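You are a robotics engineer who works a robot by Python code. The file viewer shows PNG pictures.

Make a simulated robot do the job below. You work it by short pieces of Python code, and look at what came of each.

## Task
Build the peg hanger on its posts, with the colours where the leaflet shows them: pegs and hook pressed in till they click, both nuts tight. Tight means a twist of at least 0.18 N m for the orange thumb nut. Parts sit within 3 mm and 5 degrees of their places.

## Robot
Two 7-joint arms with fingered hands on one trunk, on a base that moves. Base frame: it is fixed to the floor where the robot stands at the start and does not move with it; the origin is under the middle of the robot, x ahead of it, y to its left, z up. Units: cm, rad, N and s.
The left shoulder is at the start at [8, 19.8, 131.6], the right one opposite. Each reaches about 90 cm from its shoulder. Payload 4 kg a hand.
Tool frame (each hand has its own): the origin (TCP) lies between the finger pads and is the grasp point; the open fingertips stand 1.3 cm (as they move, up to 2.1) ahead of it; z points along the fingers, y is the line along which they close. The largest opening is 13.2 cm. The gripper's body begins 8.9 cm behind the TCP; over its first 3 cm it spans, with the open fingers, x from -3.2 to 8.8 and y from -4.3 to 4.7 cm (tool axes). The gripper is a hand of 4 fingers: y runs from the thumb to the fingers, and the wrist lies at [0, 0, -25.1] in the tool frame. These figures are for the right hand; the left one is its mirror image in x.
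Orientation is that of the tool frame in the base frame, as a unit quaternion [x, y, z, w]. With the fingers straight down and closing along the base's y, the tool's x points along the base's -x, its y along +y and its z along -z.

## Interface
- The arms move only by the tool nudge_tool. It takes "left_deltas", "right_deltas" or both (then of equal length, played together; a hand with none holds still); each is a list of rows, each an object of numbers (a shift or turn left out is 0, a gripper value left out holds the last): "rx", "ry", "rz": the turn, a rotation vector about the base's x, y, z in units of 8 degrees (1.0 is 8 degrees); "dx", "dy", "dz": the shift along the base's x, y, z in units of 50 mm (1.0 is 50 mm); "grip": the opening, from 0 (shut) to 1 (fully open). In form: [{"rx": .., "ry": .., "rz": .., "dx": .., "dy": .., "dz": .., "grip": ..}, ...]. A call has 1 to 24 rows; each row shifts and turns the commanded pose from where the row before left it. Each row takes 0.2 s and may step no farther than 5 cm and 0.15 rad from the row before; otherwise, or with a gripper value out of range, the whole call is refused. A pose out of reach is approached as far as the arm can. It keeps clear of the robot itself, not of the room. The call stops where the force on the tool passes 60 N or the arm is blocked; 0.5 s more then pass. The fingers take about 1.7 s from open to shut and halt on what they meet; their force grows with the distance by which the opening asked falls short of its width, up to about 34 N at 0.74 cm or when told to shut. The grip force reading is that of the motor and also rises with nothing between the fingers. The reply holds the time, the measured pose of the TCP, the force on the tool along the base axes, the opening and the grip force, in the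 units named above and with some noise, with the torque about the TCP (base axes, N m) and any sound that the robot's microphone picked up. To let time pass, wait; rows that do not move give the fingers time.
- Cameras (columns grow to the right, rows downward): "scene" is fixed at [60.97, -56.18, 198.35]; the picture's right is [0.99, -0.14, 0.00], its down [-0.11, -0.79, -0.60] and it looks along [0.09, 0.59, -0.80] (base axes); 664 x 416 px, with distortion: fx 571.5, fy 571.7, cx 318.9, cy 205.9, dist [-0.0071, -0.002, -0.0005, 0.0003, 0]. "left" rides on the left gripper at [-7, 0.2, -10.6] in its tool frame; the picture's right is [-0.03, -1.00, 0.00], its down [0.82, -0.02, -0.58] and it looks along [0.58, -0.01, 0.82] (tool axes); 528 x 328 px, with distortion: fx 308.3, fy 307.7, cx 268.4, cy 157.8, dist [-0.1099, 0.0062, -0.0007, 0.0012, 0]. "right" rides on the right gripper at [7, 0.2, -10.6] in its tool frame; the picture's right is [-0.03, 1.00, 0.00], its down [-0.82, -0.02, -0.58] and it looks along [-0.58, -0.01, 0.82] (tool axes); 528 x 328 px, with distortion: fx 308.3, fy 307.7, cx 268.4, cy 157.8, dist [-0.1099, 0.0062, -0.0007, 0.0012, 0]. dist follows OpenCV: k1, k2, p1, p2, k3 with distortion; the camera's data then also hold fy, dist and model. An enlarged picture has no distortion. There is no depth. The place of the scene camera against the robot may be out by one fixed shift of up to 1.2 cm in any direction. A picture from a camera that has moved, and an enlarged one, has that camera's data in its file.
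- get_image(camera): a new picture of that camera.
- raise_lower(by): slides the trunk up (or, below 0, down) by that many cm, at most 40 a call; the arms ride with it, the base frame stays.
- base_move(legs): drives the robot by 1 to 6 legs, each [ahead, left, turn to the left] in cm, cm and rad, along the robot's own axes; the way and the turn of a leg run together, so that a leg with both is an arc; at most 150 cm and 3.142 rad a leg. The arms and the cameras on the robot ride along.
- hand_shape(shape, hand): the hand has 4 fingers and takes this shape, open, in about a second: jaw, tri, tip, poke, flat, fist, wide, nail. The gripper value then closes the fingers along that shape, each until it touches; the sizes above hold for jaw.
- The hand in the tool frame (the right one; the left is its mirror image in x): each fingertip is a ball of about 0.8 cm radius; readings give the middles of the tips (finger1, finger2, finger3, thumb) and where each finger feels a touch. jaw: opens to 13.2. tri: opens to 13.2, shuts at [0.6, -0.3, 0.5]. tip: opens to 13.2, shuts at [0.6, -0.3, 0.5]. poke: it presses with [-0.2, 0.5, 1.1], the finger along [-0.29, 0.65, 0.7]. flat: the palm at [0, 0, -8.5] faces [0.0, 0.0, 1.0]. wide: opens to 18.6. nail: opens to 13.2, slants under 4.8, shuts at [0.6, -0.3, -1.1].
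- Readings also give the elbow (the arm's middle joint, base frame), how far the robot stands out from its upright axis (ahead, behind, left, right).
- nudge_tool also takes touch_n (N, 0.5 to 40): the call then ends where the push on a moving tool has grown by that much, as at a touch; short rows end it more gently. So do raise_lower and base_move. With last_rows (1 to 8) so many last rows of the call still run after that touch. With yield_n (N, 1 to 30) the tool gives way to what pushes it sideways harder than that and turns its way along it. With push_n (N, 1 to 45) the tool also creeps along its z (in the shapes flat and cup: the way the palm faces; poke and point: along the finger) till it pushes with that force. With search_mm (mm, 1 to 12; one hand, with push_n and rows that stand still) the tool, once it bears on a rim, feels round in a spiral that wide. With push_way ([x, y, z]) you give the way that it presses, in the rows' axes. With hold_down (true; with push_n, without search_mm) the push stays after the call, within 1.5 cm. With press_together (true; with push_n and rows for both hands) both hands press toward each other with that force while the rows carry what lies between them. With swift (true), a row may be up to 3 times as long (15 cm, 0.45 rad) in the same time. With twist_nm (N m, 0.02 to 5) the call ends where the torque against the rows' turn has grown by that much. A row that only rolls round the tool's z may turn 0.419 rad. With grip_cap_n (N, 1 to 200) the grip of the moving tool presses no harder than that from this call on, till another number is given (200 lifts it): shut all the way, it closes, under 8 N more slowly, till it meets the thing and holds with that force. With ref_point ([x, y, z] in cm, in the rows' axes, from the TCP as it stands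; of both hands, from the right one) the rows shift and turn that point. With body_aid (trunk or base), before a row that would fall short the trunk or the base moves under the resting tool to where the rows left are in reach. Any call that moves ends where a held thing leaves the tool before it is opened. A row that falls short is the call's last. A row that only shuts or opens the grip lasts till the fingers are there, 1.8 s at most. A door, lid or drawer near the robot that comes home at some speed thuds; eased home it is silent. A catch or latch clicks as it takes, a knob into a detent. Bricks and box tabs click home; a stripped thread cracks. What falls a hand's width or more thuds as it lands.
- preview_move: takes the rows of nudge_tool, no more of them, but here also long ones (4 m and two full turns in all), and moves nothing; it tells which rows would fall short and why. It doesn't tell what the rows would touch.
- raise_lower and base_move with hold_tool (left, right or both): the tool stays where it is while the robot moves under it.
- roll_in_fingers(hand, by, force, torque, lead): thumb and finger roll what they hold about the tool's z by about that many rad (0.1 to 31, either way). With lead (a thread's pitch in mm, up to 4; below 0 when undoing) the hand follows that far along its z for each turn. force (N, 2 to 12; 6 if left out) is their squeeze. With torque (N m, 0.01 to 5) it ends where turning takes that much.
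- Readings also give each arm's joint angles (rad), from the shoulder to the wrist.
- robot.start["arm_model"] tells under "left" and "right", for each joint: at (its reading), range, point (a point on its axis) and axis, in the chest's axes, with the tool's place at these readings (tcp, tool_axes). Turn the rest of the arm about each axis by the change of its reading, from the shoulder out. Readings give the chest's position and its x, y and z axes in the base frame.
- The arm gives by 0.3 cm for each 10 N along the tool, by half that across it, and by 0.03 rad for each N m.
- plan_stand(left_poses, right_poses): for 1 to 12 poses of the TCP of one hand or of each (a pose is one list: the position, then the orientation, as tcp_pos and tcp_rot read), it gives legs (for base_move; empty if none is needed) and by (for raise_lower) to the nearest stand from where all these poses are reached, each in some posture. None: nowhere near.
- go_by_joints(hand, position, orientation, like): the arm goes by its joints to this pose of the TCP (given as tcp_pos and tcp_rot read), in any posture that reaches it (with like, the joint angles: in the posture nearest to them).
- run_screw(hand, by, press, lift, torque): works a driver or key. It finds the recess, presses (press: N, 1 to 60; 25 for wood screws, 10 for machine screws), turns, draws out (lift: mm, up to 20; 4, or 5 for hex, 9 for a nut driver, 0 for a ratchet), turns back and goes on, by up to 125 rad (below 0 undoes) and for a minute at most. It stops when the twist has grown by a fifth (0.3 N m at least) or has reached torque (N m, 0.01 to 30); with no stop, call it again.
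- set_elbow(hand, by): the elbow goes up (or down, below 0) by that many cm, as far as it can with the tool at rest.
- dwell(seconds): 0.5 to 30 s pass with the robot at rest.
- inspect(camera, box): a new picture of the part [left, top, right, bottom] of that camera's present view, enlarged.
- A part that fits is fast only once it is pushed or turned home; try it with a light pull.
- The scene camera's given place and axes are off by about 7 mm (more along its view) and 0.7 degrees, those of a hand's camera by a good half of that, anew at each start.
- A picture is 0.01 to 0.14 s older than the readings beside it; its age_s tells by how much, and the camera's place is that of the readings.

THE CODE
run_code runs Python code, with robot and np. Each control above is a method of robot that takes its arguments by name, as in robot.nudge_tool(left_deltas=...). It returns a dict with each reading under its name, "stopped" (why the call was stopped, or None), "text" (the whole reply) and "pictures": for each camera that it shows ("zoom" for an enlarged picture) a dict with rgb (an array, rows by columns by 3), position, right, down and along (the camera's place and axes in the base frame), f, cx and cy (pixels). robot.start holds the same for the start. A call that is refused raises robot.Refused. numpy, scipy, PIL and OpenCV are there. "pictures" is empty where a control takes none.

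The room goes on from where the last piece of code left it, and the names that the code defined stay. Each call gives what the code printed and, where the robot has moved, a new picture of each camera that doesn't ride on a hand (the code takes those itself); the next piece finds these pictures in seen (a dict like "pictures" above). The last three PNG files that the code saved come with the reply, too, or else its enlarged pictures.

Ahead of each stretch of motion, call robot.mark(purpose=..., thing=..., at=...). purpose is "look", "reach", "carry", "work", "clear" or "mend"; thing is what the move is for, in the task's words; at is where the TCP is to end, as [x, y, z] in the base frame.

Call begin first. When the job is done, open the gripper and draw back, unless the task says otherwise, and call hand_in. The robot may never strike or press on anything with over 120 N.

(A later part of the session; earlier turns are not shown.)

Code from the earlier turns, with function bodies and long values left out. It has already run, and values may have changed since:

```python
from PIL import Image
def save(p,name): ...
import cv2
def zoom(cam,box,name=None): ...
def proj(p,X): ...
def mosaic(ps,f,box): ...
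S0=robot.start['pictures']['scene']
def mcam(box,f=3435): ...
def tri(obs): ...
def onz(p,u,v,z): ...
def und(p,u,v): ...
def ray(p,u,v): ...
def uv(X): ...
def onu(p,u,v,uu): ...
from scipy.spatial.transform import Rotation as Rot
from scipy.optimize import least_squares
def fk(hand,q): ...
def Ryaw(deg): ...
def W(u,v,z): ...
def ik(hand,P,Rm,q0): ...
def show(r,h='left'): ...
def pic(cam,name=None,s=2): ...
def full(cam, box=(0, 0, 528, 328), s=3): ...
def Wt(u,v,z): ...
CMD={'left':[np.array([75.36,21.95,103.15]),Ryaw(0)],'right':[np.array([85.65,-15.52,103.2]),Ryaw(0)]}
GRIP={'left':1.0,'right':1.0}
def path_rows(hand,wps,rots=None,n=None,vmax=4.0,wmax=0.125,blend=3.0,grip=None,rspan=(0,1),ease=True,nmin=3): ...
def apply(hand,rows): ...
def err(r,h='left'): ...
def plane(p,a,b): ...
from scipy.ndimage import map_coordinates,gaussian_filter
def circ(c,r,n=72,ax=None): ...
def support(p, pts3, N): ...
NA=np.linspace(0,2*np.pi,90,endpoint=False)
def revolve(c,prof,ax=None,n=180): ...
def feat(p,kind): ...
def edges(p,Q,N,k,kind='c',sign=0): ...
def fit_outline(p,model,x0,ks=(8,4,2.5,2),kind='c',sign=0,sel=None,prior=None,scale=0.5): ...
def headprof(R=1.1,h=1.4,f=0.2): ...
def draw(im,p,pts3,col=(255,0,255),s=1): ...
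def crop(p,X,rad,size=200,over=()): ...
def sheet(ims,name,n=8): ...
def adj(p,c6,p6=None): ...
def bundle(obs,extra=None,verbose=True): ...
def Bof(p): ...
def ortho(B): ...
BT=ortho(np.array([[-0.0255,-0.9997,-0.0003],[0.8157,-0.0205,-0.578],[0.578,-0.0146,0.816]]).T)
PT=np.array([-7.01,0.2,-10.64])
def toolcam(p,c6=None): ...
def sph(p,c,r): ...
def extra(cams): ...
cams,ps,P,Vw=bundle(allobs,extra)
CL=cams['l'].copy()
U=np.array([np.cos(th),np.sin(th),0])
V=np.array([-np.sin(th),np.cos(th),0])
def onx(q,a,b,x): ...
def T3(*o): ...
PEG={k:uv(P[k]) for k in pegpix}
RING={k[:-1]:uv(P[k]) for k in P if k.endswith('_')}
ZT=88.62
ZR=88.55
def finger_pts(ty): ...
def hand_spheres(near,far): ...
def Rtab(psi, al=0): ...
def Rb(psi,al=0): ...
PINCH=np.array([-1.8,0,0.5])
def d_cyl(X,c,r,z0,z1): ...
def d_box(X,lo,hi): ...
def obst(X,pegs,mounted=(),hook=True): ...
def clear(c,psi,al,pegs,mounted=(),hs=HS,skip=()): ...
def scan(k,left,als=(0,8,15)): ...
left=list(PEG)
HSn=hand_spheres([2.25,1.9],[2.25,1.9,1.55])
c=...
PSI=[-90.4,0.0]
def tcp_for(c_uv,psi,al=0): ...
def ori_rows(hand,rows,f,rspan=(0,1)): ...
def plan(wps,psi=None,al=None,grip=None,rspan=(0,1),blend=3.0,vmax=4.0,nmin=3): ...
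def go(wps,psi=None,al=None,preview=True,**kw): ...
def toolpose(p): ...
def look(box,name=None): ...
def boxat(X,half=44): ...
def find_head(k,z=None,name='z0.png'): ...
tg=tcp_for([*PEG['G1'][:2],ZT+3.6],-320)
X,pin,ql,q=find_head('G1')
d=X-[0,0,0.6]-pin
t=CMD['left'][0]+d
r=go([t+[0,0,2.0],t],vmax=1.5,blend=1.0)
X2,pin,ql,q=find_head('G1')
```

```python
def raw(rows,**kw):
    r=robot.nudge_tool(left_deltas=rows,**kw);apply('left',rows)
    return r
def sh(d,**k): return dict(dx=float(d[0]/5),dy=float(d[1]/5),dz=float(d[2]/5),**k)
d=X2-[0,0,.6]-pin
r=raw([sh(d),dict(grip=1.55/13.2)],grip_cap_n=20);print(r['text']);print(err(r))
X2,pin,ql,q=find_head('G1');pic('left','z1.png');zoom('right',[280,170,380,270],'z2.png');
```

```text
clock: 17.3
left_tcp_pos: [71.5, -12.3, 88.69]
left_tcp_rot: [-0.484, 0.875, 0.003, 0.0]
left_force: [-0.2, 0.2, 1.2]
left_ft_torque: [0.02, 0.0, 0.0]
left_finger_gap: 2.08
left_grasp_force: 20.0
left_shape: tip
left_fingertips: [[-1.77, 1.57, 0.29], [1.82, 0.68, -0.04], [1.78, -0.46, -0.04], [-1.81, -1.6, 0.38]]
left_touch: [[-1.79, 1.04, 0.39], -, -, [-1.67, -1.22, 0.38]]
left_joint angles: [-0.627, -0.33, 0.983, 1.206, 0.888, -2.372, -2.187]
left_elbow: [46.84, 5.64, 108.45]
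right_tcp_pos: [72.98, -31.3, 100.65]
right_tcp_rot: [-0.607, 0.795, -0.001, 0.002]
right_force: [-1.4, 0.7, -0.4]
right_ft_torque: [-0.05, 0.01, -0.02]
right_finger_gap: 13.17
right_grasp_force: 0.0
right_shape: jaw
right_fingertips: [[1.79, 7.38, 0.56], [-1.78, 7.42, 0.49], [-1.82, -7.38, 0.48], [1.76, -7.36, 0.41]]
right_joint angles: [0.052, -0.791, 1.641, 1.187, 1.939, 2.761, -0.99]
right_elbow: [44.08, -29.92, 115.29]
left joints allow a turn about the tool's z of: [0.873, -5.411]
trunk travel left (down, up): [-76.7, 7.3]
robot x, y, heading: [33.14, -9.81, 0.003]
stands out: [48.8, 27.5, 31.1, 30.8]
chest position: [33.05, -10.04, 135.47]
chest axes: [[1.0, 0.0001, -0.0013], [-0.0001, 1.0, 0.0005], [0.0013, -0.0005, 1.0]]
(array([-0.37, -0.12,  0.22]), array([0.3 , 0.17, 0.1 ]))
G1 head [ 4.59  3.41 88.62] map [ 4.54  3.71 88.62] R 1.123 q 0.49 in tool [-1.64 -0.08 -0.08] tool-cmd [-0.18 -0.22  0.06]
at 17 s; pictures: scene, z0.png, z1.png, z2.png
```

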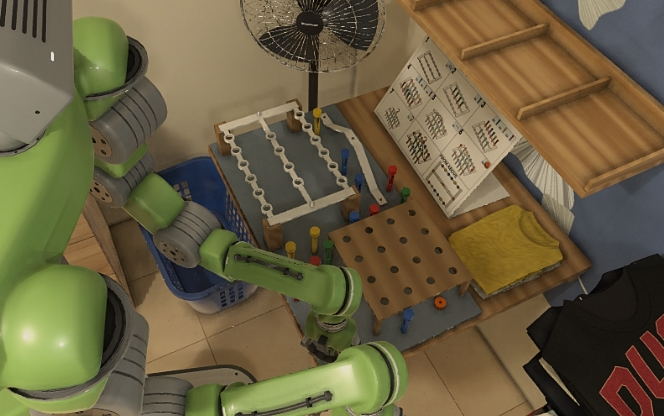

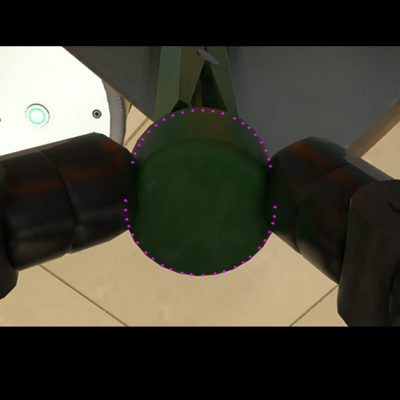

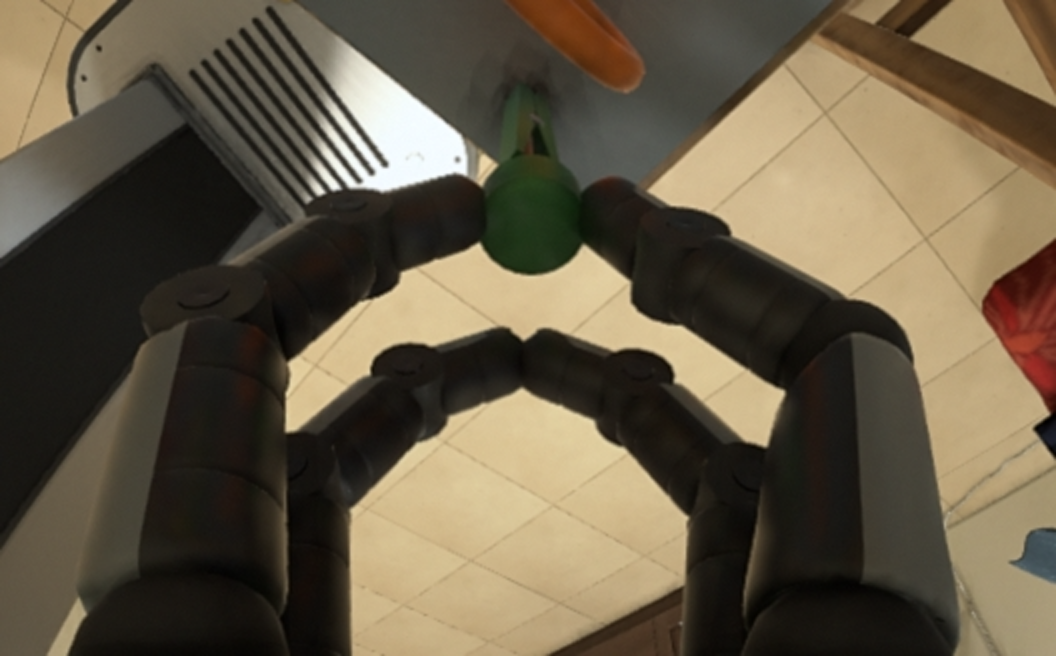

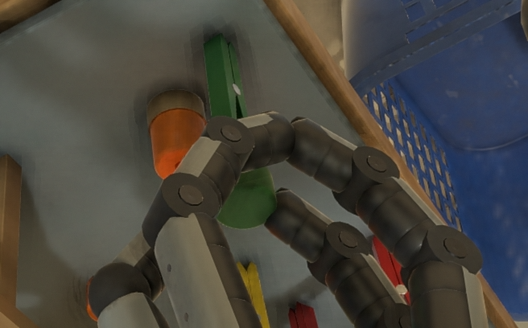

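```python
qg=look([200,0,340,150],'z2.png')
ZC=100.4
def carry(hole,psi,al=0,via=(),zh=1.2):
    p0=CMD['left'][0];off=CMD['left'][0]-toolpose(pic('left'))[0]
    tg=tcp_for([*RING[hole][:2],ZR+zh+9.0],psi,al)+off;zc=ZC+off[2]+1.8*np.sin(np.radians(al))
    wps=[np.r_[p0[:2],zc+0.6]]+[Wt(a,b,zc+0.6) for a,b in via]+[np.r_[tg[:2],zc+0.3],tg]
    Lg=np.linalg.norm(np.diff(np.array([p0]+wps),axis=0),axis=1)
    robot.mark(purpose='carry',thing=NAME,at=list(tg-[0,0,zh+7.9]))
    return go(wps,psi,al,blend=[2.2]+[5]*len(via)+[1.5],rspan=(min(0.5,0.7*Lg[0]/Lg.sum()),0.95),vmax=4.5)
NAME='green peg'
r=carry('M2',-270);show(r);print(err(r),r['left_fingertips'],r.get('left_touch'))
qh=look([200,0,340,150],'z0.png');pic('left','z1.png');print(qh['tp']-CMD['left'][0])
```

```text
Traceback (most recent call last):
  File "code31", line 12, in <module>
    r=carry('M2',-270);show(r);print(err(r),r['left_fingertips'],r.get('left_touch'))
  File "code31", line 10, in carry
    return go(wps,psi,al,blend=[2.2]+[5]*len(via)+[1.5],rspan=(min(0.5,0.7*Lg[0]/Lg.sum()),0.95),vmax=4.5)
  File "code28", line 27, in go
    if 'every row' not in t: raise RuntimeError(t)
                             ^^^^^^^^^^^^^^^^^^^^^
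RuntimeError: left hand would fall short: row 10, 11, 12, 13, 14, 15, 16, 17 (row 10: the arm would meet the robot's body; short by 2.8 cm and 0.052 rad; another posture of the arm reaches the last pose; with body_aid the robot looks for a place from which the rows are in reach)
at 17 s; pictures: scene, z2.png
```

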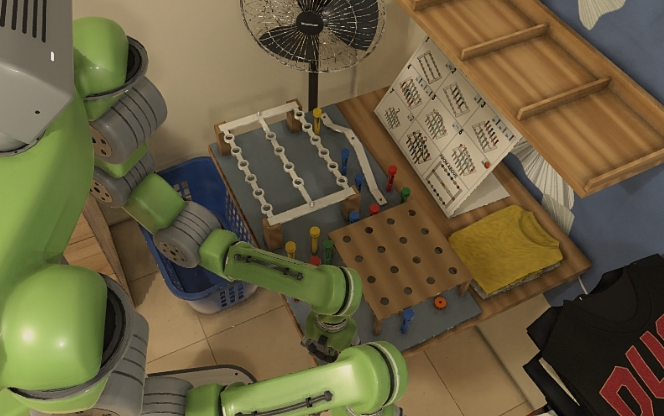

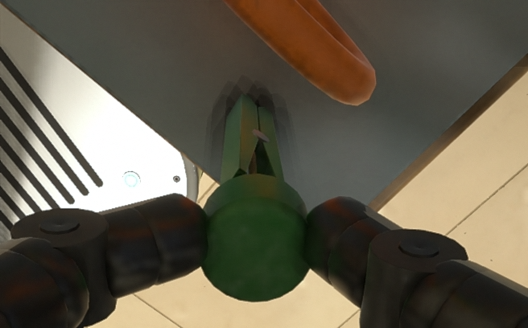

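```python
def ok(wps,psi=None,al=None,**kw):
    rows,sw,_=plan(wps,psi,al,**kw);t=robot.preview_move(left_deltas=rows)['text'].split('\n')[0]
    return 'ok' if 'every row' in t else t[27:210]
p0=CMD['left'][0];up=np.r_[p0[:2],101]
for uu in (5.6,9,12,15.6):
  for vv in (20,30,40,50,65):
    s=ok([up,Wt(20,min(vv,15),101),Wt(20,vv,101),Wt(uu,vv,101)],-270,0,vmax=4.9)
    print(uu,vv,s)
```

```text
5.6 20 ok
5.6 30  row 13, 14, 15 (row 13: the arm would meet the robot's body; short by 4.4 cm and 0.07 rad; no clear posture reaches the last pose from here; it does with the base 0.0 cm ahead and 10
5.6 40  row 15, 16, 17 (row 15: the arm would meet the robot's body; short by 3.4 cm and 0.035 rad; no clear posture reaches the last pose from here; it does with the base -10.0 cm ahead and
5.6 50  row 18, 19 (row 18: the arm would meet the robot's body; short by 1.6 cm and 0.017 rad; the last pose is in reach with the trunk moved by 5.0 cm; with body_aid the robot looks for a 
5.6 65 ok
9 20 ok
9 30  row 12, 13, 14 (row 12: the arm would meet the robot's body; short by 1.2 cm and 0.017 rad; no clear posture reaches the last pose from here; it does with the base 0.0 cm ahead and 1
9 40  row 15, 16 (row 15: the arm would meet the robot's body; short by 2.8 cm and 0.035 rad; the last pose is in reach with the trunk moved by 5.0 cm; with body_aid the robot looks for a 
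9 50 ok
9 65 ok
12 20 ok
12 30  row 12, 13 (row 12: the arm would meet the robot's body; short by 1.0 cm and 0.017 rad; the last pose is in reach with the trunk moved by 5.0 cm; with body_aid the robot looks for a 
12 40  row 15 (row 15: the arm would meet the robot's body; short by 1.2 cm and 0.017 rad; the last pose is in reach with the trunk moved by 5.0 cm; with body_aid the robot looks for a plac
12 50 ok
12 65 ok
15.6 20 ok
15.6 30 ok
15.6 40 ok
15.6 50 ok
15.6 65 ok
at 17 s; pictures: scene
```

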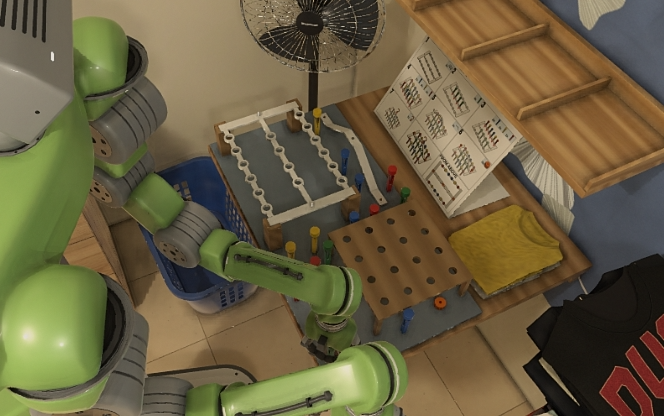

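```python
r=carry('M2',-270,via=[(16.5,27)]);show(r);print(err(r),r['left_fingertips'],r.get('left_touch'))
qh=look([200,0,340,150],'z0.png');pic('left','z1.png');print(qh['tp']-CMD['left'][0])
```

```text
{'clock': 21.8, 'stopped': None, 'tcp_pos': [67.99, 40.47, 99.39], 'tcp_rot': [0.808, -0.59, 0.001, 0.001], 'force': [-0.1, 0.2, -0.6], 'ft_torque': [0.0, -0.01, -0.03], 'finger_gap': 1.79, 'grasp_force': 11.5}
(array([ 0.13, -0.13,  0.2 ]), array([-0.16, -0.03, -0.07])) [[-1.8, 1.44, 0.44], [1.81, 0.59, 0.14], [1.82, -0.53, 0.1], [-1.81, -1.6, 0.38]] [[-1.8, 1.07, 0.4], None, None, [-1.66, -1.27, 0.55]]
[-0.02 -0.14  0.01]
at 22 s; pictures: scene, z0.png, z1.png
```

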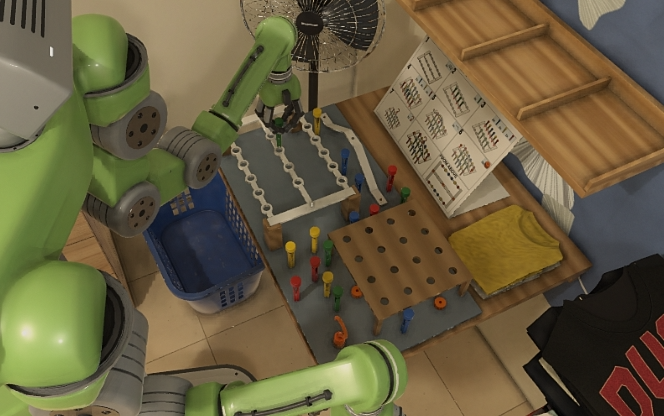

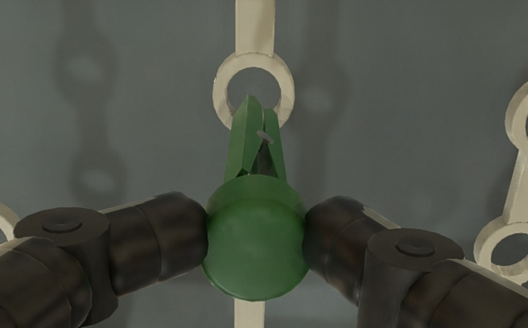

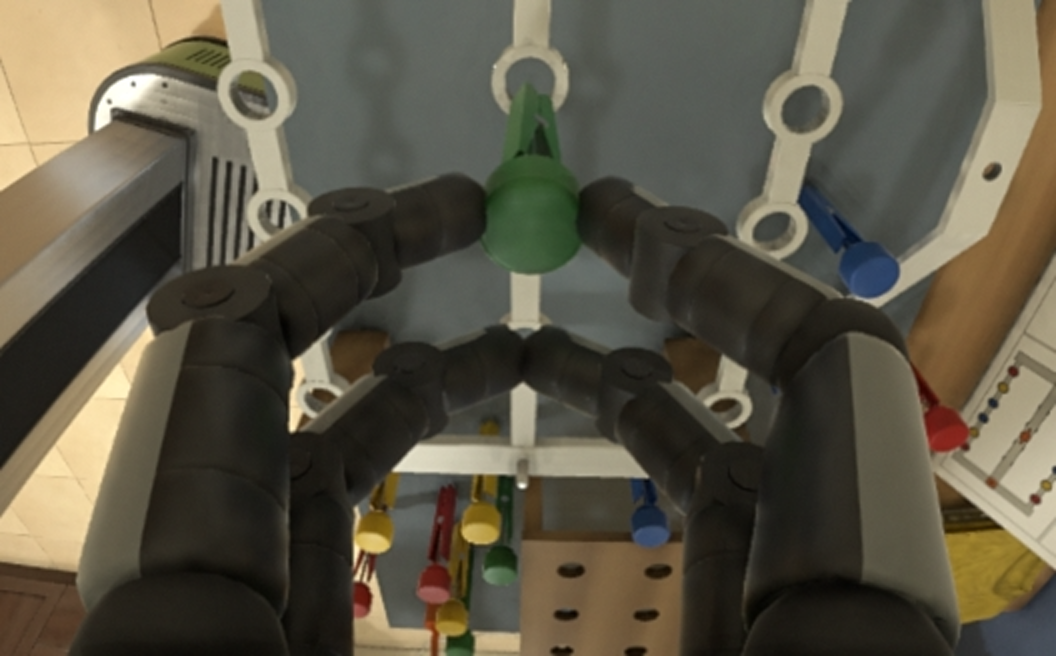

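```python
from scipy.optimize import minimize
def colmask(rgb,c):
    f=gaussian_filter(rgb.astype(np.float32),(0.6,0.6,0));R_,G_,B_=f[...,0],f[...,1],f[...,2];s=f.max(2)+8
    if c=='G': m=((G_-np.maximum(R_*1.0,B_))/s-0.06)/0.10
    elif c=='R': m=((R_-np.maximum(G_,B_))/s-0.25)/0.2
    elif c=='B': m=((B_-R_)/s-0.12)/0.18
    elif c=='Y': m=((np.minimum(R_,G_*1.2)-B_)/s-0.42)/0.2
    else: m=((R_-G_)/s-0.3)/0.15
    return np.clip(m,0,1)
DIM=[0.52,0.42,0.68,0.3]
def body_pts(tip,top,yaw,dim=None):
    a1,t,a2,a0=DIM if dim is None else dim
    ax=(top-tip)/np.linalg.norm(top-tip);e1=np.array([np.cos(yaw),np.sin(yaw),0]);e1-=ax*(e1@ax);e1/=np.linalg.norm(e1);e2=np.cross(ax,e1)
    return np.array([tip+ax*h+e1*s1*a+e2*s2*t for h,a in ((0,a0),(0.35,a1),(3.2,a1),(6.6,a2)) for s1 in(1,-1) for s2 in(1,-1)]).reshape(4,4,3)
def rend(p,polys,shape,ss=3):
    m=np.zeros((shape[0]*ss,shape[1]*ss),np.uint8)
    for pts in polys:
        q=((proj(p,pts)+0.5)*ss-0.5).astype(np.float32);cv2.fillConvexPoly(m,np.round(cv2.convexHull(q)[:,0]*16).astype(np.int32),255,cv2.LINE_8,4)
    return cv2.resize(m,(shape[1],shape[0]),interpolation=cv2.INTER_AREA).astype(np.float32)/255
def subview(p,X,rad):
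    c=proj(p,X);px=int(rad*p['f']/((X-p['position'])@p['along']));a=max(0,int(c[0])-px);b=max(0,int(c[1])-px)
    q={k:p[k] for k in ('position','right','down','along','f')};q.update(cx=p['cx']-a,cy=p['cy']-b,rgb=p['rgb'][b:int(c[1])+px,a:int(c[0])+px].copy());return q
def polys_of(tip,top,yaw,dim=None):
    B=body_pts(tip,top,yaw,dim);ax=(top-tip)/np.linalg.norm(top-tip)
    return [B[:3].reshape(-1,3),B[2:].reshape(-1,3),revolve(top,headprof(1.11,1.5),ax,36)]
def hullpts(p,pts):
    h=cv2.convexHull(proj(p,pts).astype(np.float32))[:,0];return h
def overlay(p,polys,circs=(),s=3):
    im=cv2.resize(p['rgb'],None,fx=s,fy=s,interpolation=cv2.INTER_CUBIC)
    for pts in polys: cv2.polylines(im,[np.round(((hullpts(p,pts)+.5)*s-.5)*16).astype(np.int32)],True,(255,0,255),1,cv2.LINE_AA,4)
    for pts in circs:
        for q in (proj(p,pts)+.5)*s-.5: cv2.circle(im,(int(q[0]*16),int(q[1]*16)),16,(0,255,255),-1,cv2.LINE_AA,4)
    return im
# sizes of the peg's body, from standing pegs
ims=[]
for k,vn in [('R1','FR3'),('G1','FR3'),('B1','FR3'),('G1','RA'),('G2','F3'),('Y2','F3'),('R1','C2'),('G2','C2'),('Y1','F1')]:
    top=P[k].copy();tip=top-[0,0,9.5];p=subview(Vw[vn],top-[0,0,6],4.2);m=colmask(p['rgb'],k[0])
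    roi=cv2.dilate(rend(p,[revolve(tip,[(0.9,-0.3),(0.9,6.3)],n=24)],m.shape),np.ones((3,3)))
    def cost(y): return (((rend(p,polys_of(tip+[y[5],y[6],y[7]],top,y[0],y[1:5]),m.shape)-m)*roi)**2).sum()+20*(((y[1:5]-DIM)/0.3)**2).sum()+3*((y[5:7]/0.1)**2).sum()
    y0=min([np.r_[a,DIM,0,0,0] for a in np.arange(0,np.pi,0.15)],key=cost)
    s=minimize(cost,y0,method='Nelder-Mead',options=dict(initial_simplex=np.vstack([y0,y0+np.diag([.2,.06,.06,.06,.06,.06,.06,.2])]),maxfev=500))
    print(k,vn,s.x);y=s.x;ims.append(cv2.resize(overlay(p,polys_of(tip+y[5:8],top,y[0],y[1:5])),(450,450)))
sheet(ims,'z0.png',3)
```

```text
R1 FR3 [ 2.98  0.55  0.4   0.66  0.34 -0.04  0.01  0.25]
G1 FR3 [2.11 0.56 0.42 0.66 0.26 0.03 0.03 0.07]
B1 FR3 [ 1.79  0.58  0.42  0.67  0.27  0.04 -0.    0.13]
G1 RA [ 2.06  0.61  0.39  0.62  0.3   0.02 -0.01  0.16]
G2 F3 [ 1.68  0.5   0.47  0.71  0.29  0.04 -0.05  0.09]
Y2 F3 [0.67 0.54 0.39 0.65 0.25 0.02 0.06 0.2 ]
R1 C2 [ 1.18  0.45  0.5   0.69  0.23 -0.01 -0.13  0.43]
G2 C2 [1.77 0.56 0.44 0.64 0.23 0.03 0.   0.13]
Y1 F1 [ 1.53  0.39  0.45  0.69  0.3  -0.03  0.06  0.36]
at 22 s; pictures: z0.png
```

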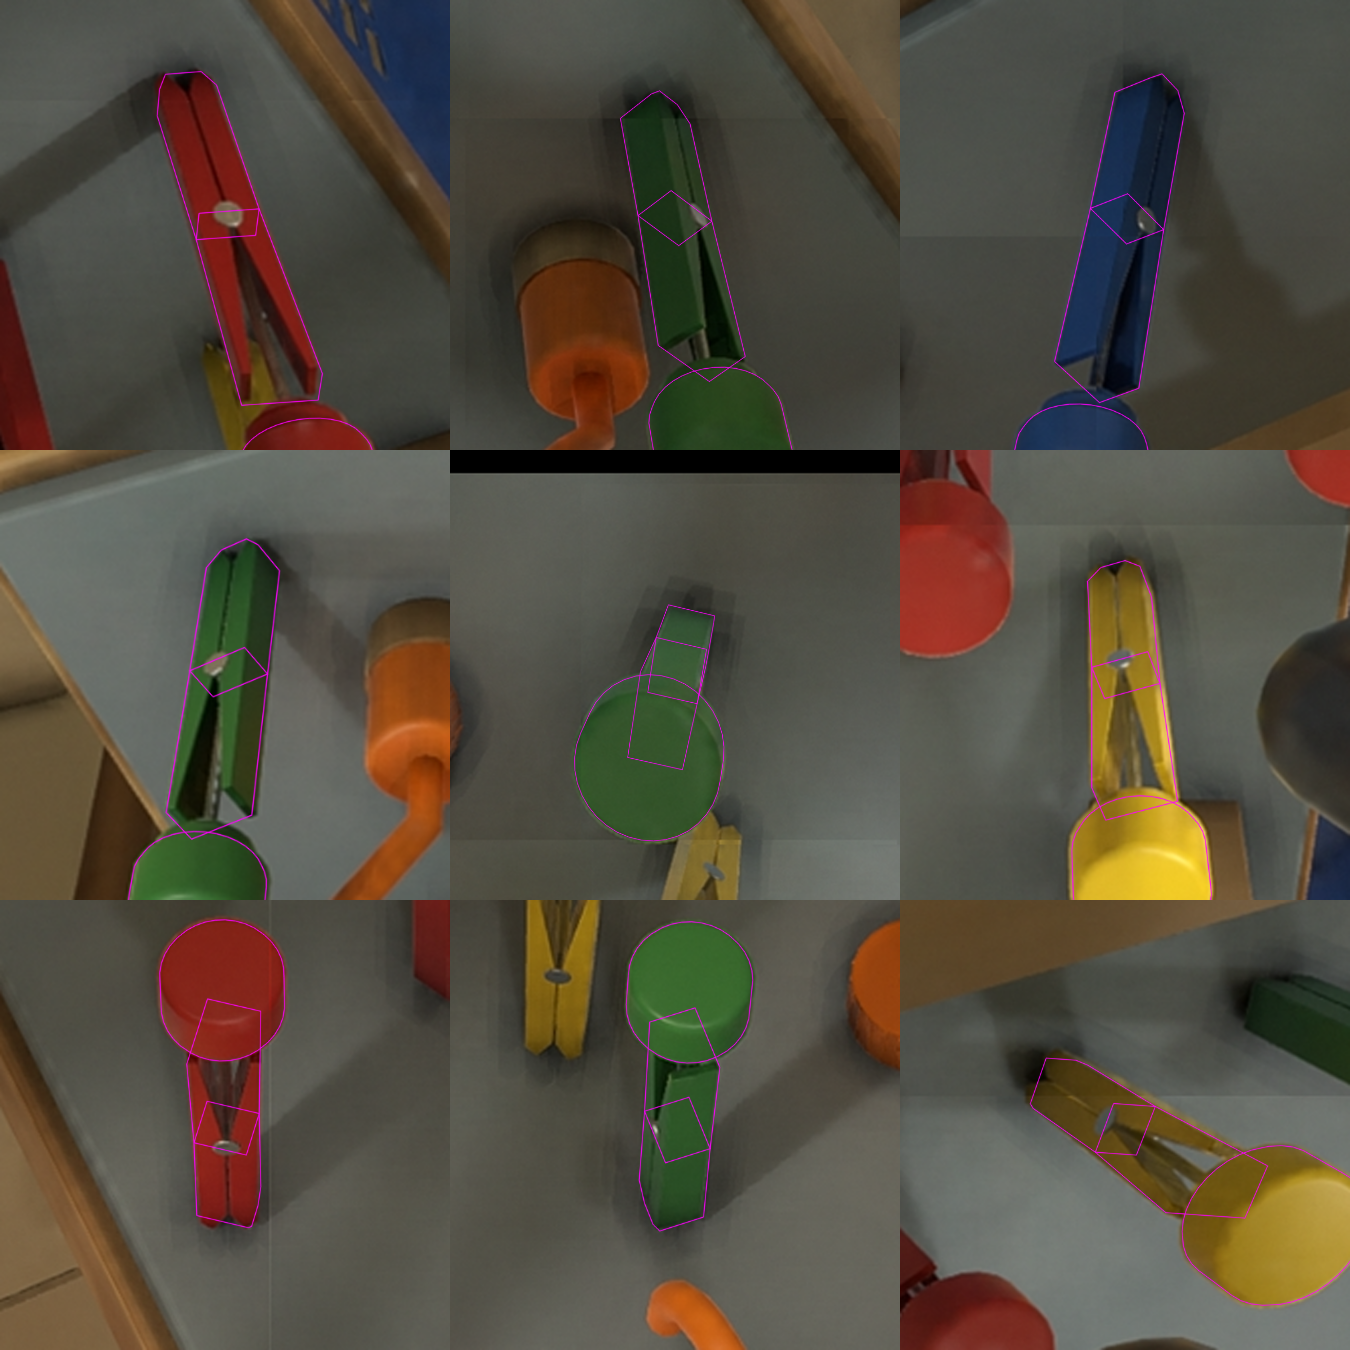

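```python
DIM=[0.56,0.42,0.66,0.28];PL=9.4
def fit_held(q,col,zoff=0.5):
    pin=q['tp']+q['tR'].apply(PINCH);zt=pin[2]+zoff+0.1
    sel=np.abs(np.sin(NA))>0.45
    x,ql=fit_outline(q,lambda y:revolve([y[0],y[1],zt],headprof(1.115,1.5),n=90),pin[:2],ks=(14,8,4,2),sel=sel)
    top=np.r_[x,zt];tip0=top-[0,0,PL];p=subview(q,top-[0,0,7.5],1.9);m=colmask(p['rgb'],col)
    hd=cv2.dilate(rend(p,[revolve(top,headprof(1.115,1.5),n=36)],m.shape),np.ones((5,5)))
    def cost(y):
        tip=tip0+[y[1],y[2],0];pol=polys_of(tip,top,y[0]);M_=rend(p,pol[:2],m.shape)
        return (((M_-m)*(1-hd)*wt)**2).sum()
    wt=np.maximum(0.35,cv2.dilate(rend(p,[revolve(tip0,[(1.2,-0.3),(1.2,1.5)],n=24)],m.shape),np.ones((3,3))))
    best=None
    for a in np.arange(0,np.pi,np.pi/4):
        y0=np.array([a,0,0]);s=minimize(cost,y0,method='Nelder-Mead',options=dict(initial_simplex=np.vstack([y0,y0+np.diag([.3,.15,.15])]),maxfev=120,xatol=0.005,fatol=0.5))
        if best is None or s.fun<best.fun: best=s
    y=best.x;tip=tip0+[y[1],y[2],0]
    return top,tip,y[0],best.fun
def fit_ring(q,X0,hide=None):
    x=X0[:2].copy();z=X0[2]
    for k in (14,8,4,2.5,2):
        Qs=[];
        for R_,sg in ((0.89,1),(1.31,-1)):
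            pts=circ([x[0],x[1],z],R_,90);Q=proj(q,pts);c=proj(q,np.r_[x,z]);N=Q-c;N/=np.linalg.norm(N,axis=1)[:,None]
            E,g=edges(q,Q,N,min(k,10),'g',sg);keep=np.ones(90,bool)
            rad=(pts-np.r_[x,z])/R_;toc=q['position']-np.r_[x,z];toc[2]=0;toc/=np.linalg.norm(toc)
            if R_>1: keep&=(np.abs(rad@V)<0.8)&(rad@toc<0.15)
            if hide is not None: keep&=map_coordinates(hide,[Q[:,1],Q[:,0]],order=1)<0.1
            w=np.clip(g/(np.percentile(g[keep],50)+1e-6),0,1)*keep;Qs.append((R_,E,N,w))
        def f(y): return np.concatenate([w*((proj(q,circ([y[0],y[1],z],R_,90))-E)*N).sum(1) for R_,E,N,w in Qs])
        s=least_squares(f,x,loss='cauchy',f_scale=max(0.6,k/5));x=s.x
    ww=np.concatenate([t[3] for t in Qs])>0.2
    return np.r_[x,z],float(np.mean(np.abs(s.fun[ww])<1.0))
def aim(hole,col,name='z0.png',zoff=0.5):
    p=pic('left');tp,tR=toolpose(p);pin=tp+tR.apply(PINCH)
    q=look(boxat(pin-[0,0,3.2],108));top,tip,yaw,c=fit_held(q,col,zoff)
    pol=polys_of(tip,top,yaw);hide=cv2.dilate(rend(q,pol,q['rgb'].shape[:2]),np.ones((7,7)))
    H,ql=fit_ring(q,Wt(*RING[hole]),hide)
    sv=subview(q,top-[0,0,4],3.4);Image.fromarray(overlay(sv,pol,[circ(H,.89,36),circ(H,1.31,36)],2)).save(name)
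    lean=np.degrees((top-tip)[:2]/PL)
    print(hole,'hole',uv(H),'map',RING[hole],'q',round(ql,2),'| tip',uv(tip),'lean',lean,'cost',round(c),'top in tool',q['tR'].inv().apply(top-q['tp']),'| hole-tip',H-tip)
    return H,top,tip,q,ql,c
H,top,tip,q,ql,c=aim('M2','G')
```

```text
M2 hole [15.66 55.76 88.55] map [15.6  55.69 88.55] q 0.98 | tip [15.74 55.56 89.9 ] lean [0.62 0.42] cost 274 top in tool [-1.68 -0.08 -0.1 ] | hole-tip [-0.15  0.17 -1.34]
at 22 s; pictures: z0.png
```

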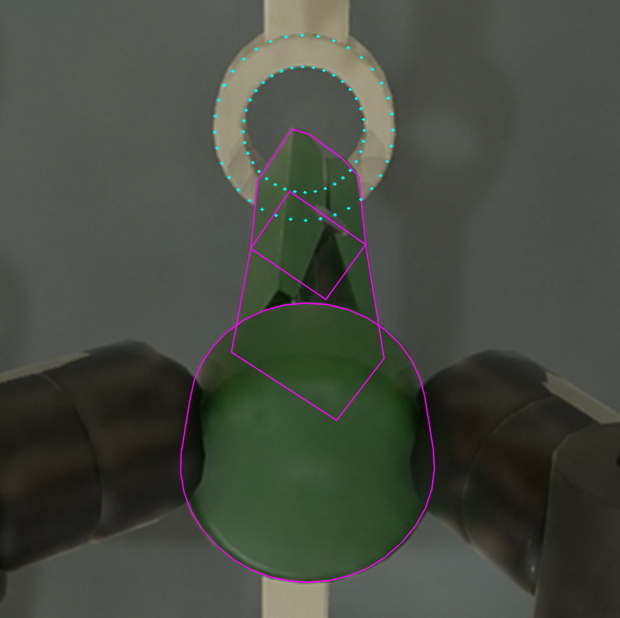

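```python
def insert_rows(H,top,tip,gap=1.0):
    d1=np.r_[(H-tip)[:2],0];d2=np.r_[(H-top)[:2],0];h=tip[2]-H[2];tot=top[2]-1.5-H[2]-gap
    pts=[d1*0.8+[0,0,-0.25*h],d1+[0,0,-0.6*h],d1+[0,0,-h-0.3]]
    n=int(np.ceil((tot-h-0.3)/1.4))
    for t in np.linspace(0,1,n+1)[1:]: pts.append(d1+(d2-d1)*t+[0,0,-(h+0.3)-(tot-h-0.3)*t])
    return [sh(d) for d in np.diff(np.vstack([np.zeros(3),pts]),axis=0)]
r=raw(insert_rows(H,top,tip),touch_n=4);print(r['text'].split('right_tcp')[0]);print(r['stopped'],err(r))
qh=look([200,0,340,150],'z0.png');c_=proj(adj(S0,cams['s']),H);zoom('scene',[int(c_[0])-55,int(c_[1])-35,int(c_[0])+55,int(c_[1])+34],'z1.png');
```

```text
clock: 25.7
left_tcp_pos: [67.5, 40.56, 90.98]
left_tcp_rot: [0.808, -0.59, 0.001, 0.001]
left_force: [0.0, 0.1, -0.5]
left_ft_torque: [-0.02, 0.0, 0.0]
left_finger_gap: 1.79
left_grasp_force: 10.9
left_shape: tip
left_fingertips: [[-1.8, 1.44, 0.44], [1.81, 0.59, 0.14], [1.82, -0.53, 0.1], [-1.81, -1.6, 0.38]]
left_touch: [[-1.8, 0.98, 0.42], -, -, [-1.69, -1.25, 0.47]]
left_joint angles: [0.857, -0.257, 1.056, 1.073, 0.906, -2.393, -2.784]
left_elbow: [47.95, 17.52, 110.56]

None (array([-0.12, -0.13,  0.03]), array([-0.16, -0.03, -0.07]))
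at 26 s; pictures: scene, z0.png, z1.png
```

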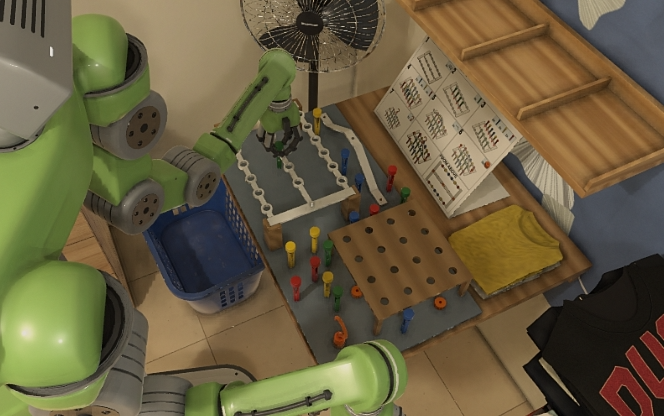

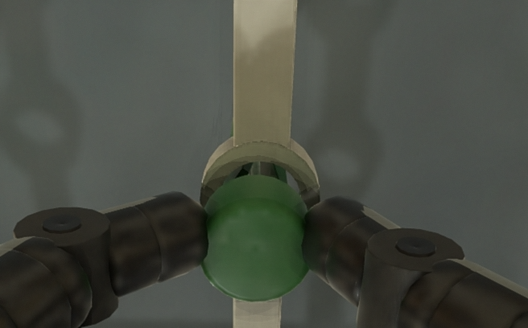

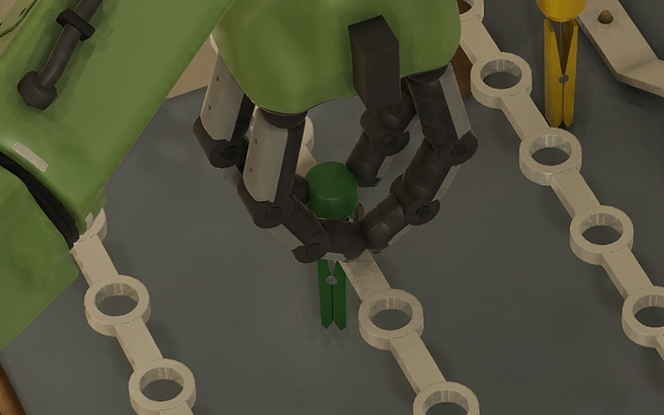

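```python
def brief(r):
    print({k.replace('left_',''):v for k,v in r.items() if k in('clock','stopped','left_tcp_pos','left_force','left_ft_torque','left_finger_gap','left_grasp_force') or (not k.startswith(('left','right','text','pictures','trunk','robot','stands','chest')))})
def resync(r=None):
    tp,tR=toolpose(pic('left'));CMD['left'][0]=tp.copy()
robot.mark(purpose='work',thing='green peg',at=list(CMD['left'][0]-[0,0,1.1]))
r=raw([dict(grip=0.0)]+[sh([0,0,-0.25])]*6,touch_n=14,grip_cap_n=25);print(r['text'].split('right_tcp')[0],r['text'].split('chest axes')[1]);print(r['stopped'],err(r))
qh=look([200,0,340,150],'z0.png');zoom('scene',[int(c_[0])-55,int(c_[1])-35,int(c_[0])+55,int(c_[1])+34],'z1.png');print(qh['tp'])
```

```text
clock: 27.6
left_tcp_pos: [67.58, 40.64, 89.83]
left_tcp_rot: [0.808, -0.589, -0.001, -0.003]
left_force: [1.1, 1.9, 6.7]
left_ft_torque: [0.13, -0.01, -0.04]
left_finger_gap: 1.67
left_grasp_force: 25.9
left_shape: tip
left_fingertips: [[-1.8, 1.44, 0.44], [1.8, 0.51, 0.09], [1.8, -0.49, 0.06], [-1.75, -1.6, 0.42]]
left_touch: [[-1.84, 0.94, 0.38], -, -, [-1.86, -1.12, 0.43]]
left_joint angles: [0.857, -0.246, 1.011, 1.087, 0.866, -2.34, -2.82]
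left_elbow: [47.22, 17.69, 110.39]
 : [[1.0, 0.0001, -0.0009], [-0.0001, 1.0, -0.0003], [0.0009, 0.0003, 1.0]]
heard: snap
None (array([-0.04, -0.05,  0.38]), array([ 0.35, -0.11,  0.02]))
[67.48 40.49 89.78]
at 28 s; pictures: scene, z0.png, z1.png
```

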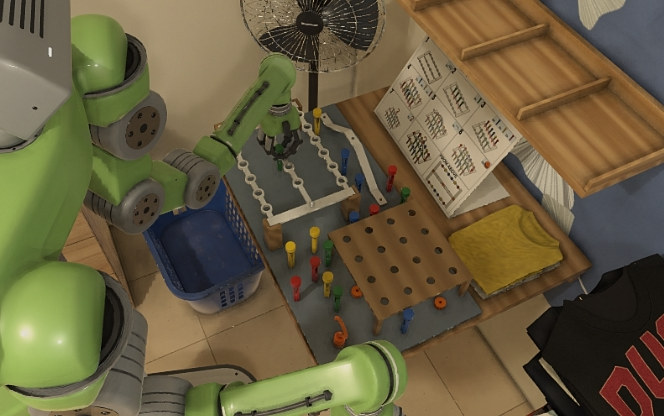

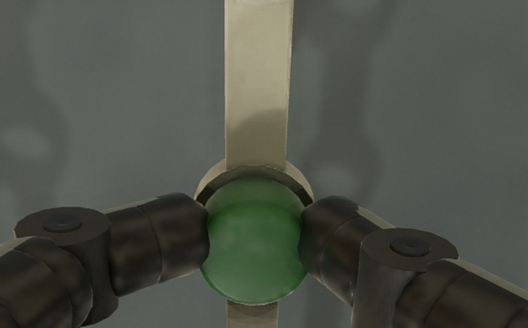

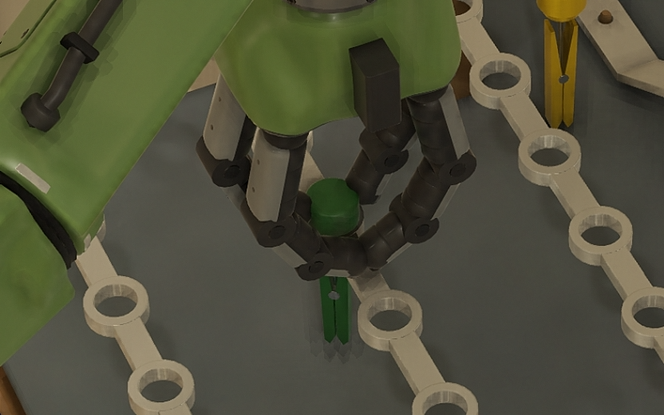

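```python
sb=[int(c_[0])-55,int(c_[1])-35,int(c_[0])+55,int(c_[1])+34];a_=zoom('scene',sb)
r=raw([sh([0,0,0.3]),sh([0,0,0.3]),{'dx':0},{'dx':0},{'dx':0}],touch_n=12);brief(r);print(err(r))
qh=look([200,0,340,150],'z0.png');b_=zoom('scene',sb,'z1.png');print(qh['tp'])
for (x,y) in [(391,318),(116,305),(600,235)]:
    A=cv2.cvtColor(a_['rgb'][y-35:y+35,x-45:x+45],cv2.COLOR_RGB2GRAY).astype(np.float32);B=cv2.cvtColor(b_['rgb'][y-35:y+35,x-45:x+45],cv2.COLOR_RGB2GRAY).astype(np.float32)
    print(cv2.phaseCorrelate(A,B))
```

```text
{'stopped': None, 'clock': 28.8, 'tcp_pos': [67.42, 40.52, 89.95], 'force': [4.4, 2.0, -2.8], 'ft_torque': [-0.02, -0.09, -0.01], 'finger_gap': 1.64, 'grasp_force': 24.7}
(array([-0.2 , -0.17, -0.1 ]), array([-0.16, -0.03, -0.14]))
[67.52 40.45 89.92]
((0.32639544806154674, 0.5367795946157017), 0.9549761339470192)
((0.2844914343787508, 0.5015488069736804), 0.937996773072231)
((0.19879655314660738, 0.4153032347415504), 0.9820588341465702)
at 29 s; pictures: scene, z0.png, z1.png
```

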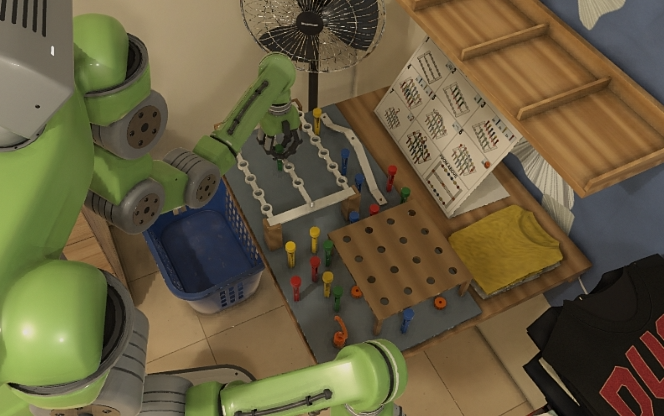

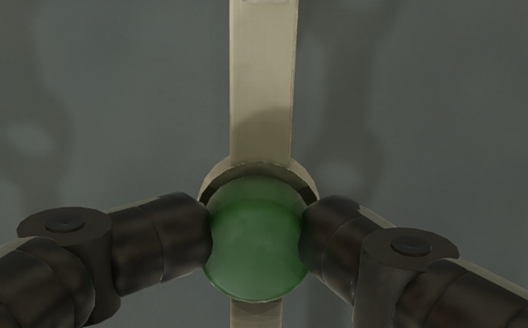

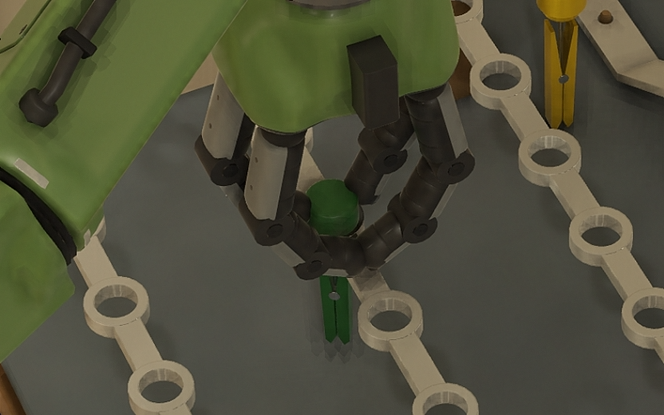

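```python
MOUNT={'M2':'G1'};LEFT=[k for k in PEG if k!='G1']
def offs(): return CMD['left'][0]-toolpose(pic('left'))[0]
def release_and_reach(k,psi,al=0,op=3.3,via=(),zt=94.3,hover=3.2,rel=3.3):
    off=offs();p0=CMD['left'][0]
    tg=tcp_for([*PEG[k][:2],ZT+hover],psi,al)+off
    wps=[np.r_[p0[:2],zt]]+[Wt(a,b,zt) for a,b in via]+[np.r_[tg[:2],max(zt,tg[2]+1.2)],tg]
    Lg=np.linalg.norm(np.diff(np.array([p0]+wps),axis=0),axis=1)
    kw=dict(blend=[2.0]+[5]*len(via)+[1.5],rspan=(min(0.4,0.6*Lg[0]/Lg.sum()),0.95),vmax=4.6)
    s=ok(wps,psi,al,**kw)
    if s!='ok': raise RuntimeError(s)
    if rel:
        robot.mark(purpose='clear',thing=NAME,at=list(p0));r=raw([dict(grip=rel/13.2)])
        if r['left_finger_gap']<rel-0.4: raise RuntimeError('not open')
    robot.mark(purpose='reach',thing=CN[k[0]]+' peg',at=list(tg-[0,0,hover+0.6]))
    r=go(wps,psi,al,preview=False,**kw)
    if abs(op-GRIP['left']*13.2)>0.05: r=raw([dict(grip=op/13.2)])
    return r
CN=dict(G='green',R='red',B='blue',Y='yellow')
r=release_and_reach('G2',-295,via=[(14,30)]);brief(r);print(err(r))
X,pin,ql,q=find_head('G2');pic('left','z1.png');zoom('scene',sb,'z2.png');
```

```text
{'stopped': None, 'clock': 34.2, 'tcp_pos': [75.33, -1.2, 92.8], 'force': [1.1, -0.7, -0.9], 'ft_torque': [-0.01, 0.02, -0.04], 'finger_gap': 3.33, 'grasp_force': 0.0}
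(array([-0.12, -0.36,  0.35]), array([ 0.15, -0.17, -0.18]))
G2 head [11.05 13.56 88.62] map [11.   13.7  88.62] R 1.118 q 0.59 in tool [-1.82 -0.14  4.07] tool-cmd [-0.16 -0.36  0.24]
at 34 s; pictures: scene, z0.png, z1.png, z2.png
```

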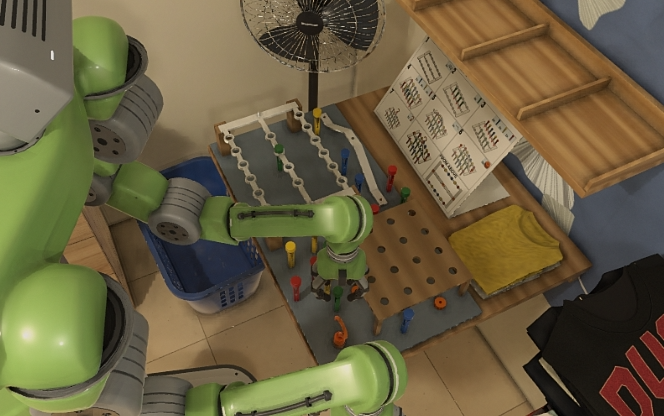

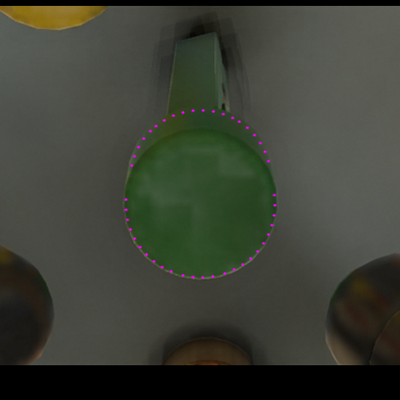

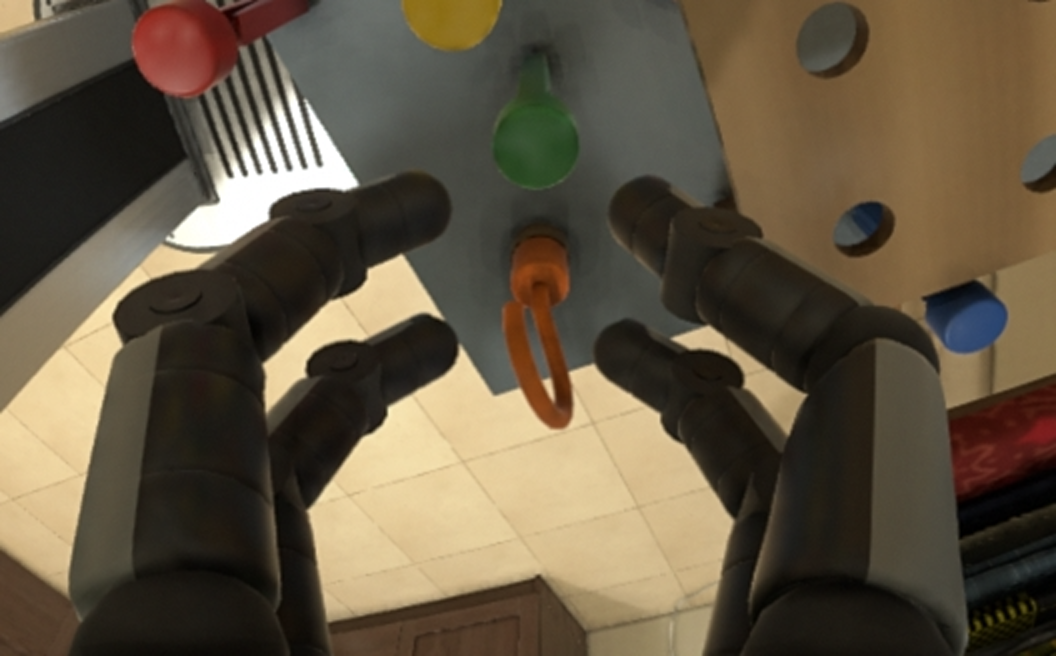

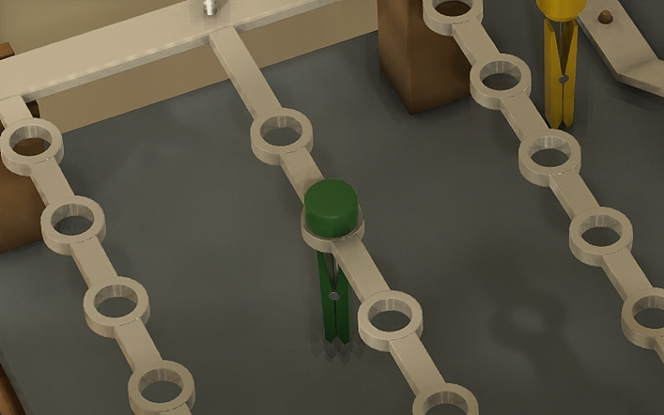

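```python
def grab(k,depth=0.62,bias=(0,0),tol=0.1):
    global NAME
    NAME=CN[k[0]]+' peg'
    X,pin,ql,q=find_head(k)
    if ql<0.3 or np.linalg.norm(uv(X)[:2]-PEG[k][:2])>0.7: raise RuntimeError('head not found as mapped')
    b=bias[0]*U+bias[1]*V
    t=CMD['left'][0]+X-[0,0,depth]-pin+b
    r=go([t+[0,0,2.2],t],vmax=1.6,blend=0.8,preview=False)
    X2,pin,ql,q=find_head(k);d=X2-[0,0,depth]-pin;print('left to do',d,'force',r['left_force'])
    if ql<0.3 or np.linalg.norm(d-b)>0.5 or np.linalg.norm(r['left_force'])>3: raise RuntimeError('not beside the head')
    rows=[sh(d)] if np.linalg.norm(d)>tol else []
    r=raw(rows+[dict(grip=0.0)],grip_cap_n=22);print('held',r['left_finger_gap'],r['left_grasp_force'],r.get('left_touch'),r['left_force'],r.get('heard'))
    t=r.get('left_touch')
    if not t or t[0] is None or t[3] is None or r['left_finger_gap']<1.3: raise RuntimeError('no hold')
    return r
r=grab('G2')
r=carry('M3',-270,via=[(16.5,29)]);brief(r)
H,top,tip,q,ql,c=aim('M3','G','z1.png')
```

```text
G2 head [11.05 13.56 88.62] map [11.   13.7  88.62] R 1.119 q 0.58 in tool [-1.82 -0.14  4.07] tool-cmd [-0.16 -0.36  0.24]
G2 head [11.07 13.7  88.62] map [11.   13.7  88.62] R 1.111 q 0.67 in tool [-1.74  0.05 -0.28] tool-cmd [-0.13 -0.16  0.08]
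left to do [-0.06 -0.05  0.16] force [0.4, -0.5, 0.6]
held 1.7 0.2 [[-1.68, 1.04, 0.58], None, None, [-1.71, -1.25, 0.53]] [0.1, 0.1, 0.2] None
{'stopped': None, 'clock': 40.6, 'tcp_pos': [69.68, 34.83, 99.15], 'force': [1.9, -0.5, -0.5], 'ft_torque': [-0.03, -0.02, 0.0], 'finger_gap': 1.25, 'grasp_force': 22.0}
M3 hole [15.62 49.72 88.55] map [15.6  49.7  88.55] q 0.9 | tip [15.69 49.54 89.81] lean [1.1  0.14] cost 135 top in tool [-1.6  -0.09 -0.1 ] | hole-tip [-0.12  0.15 -1.25]
at 41 s; pictures: scene, z0.png, z1.png
```

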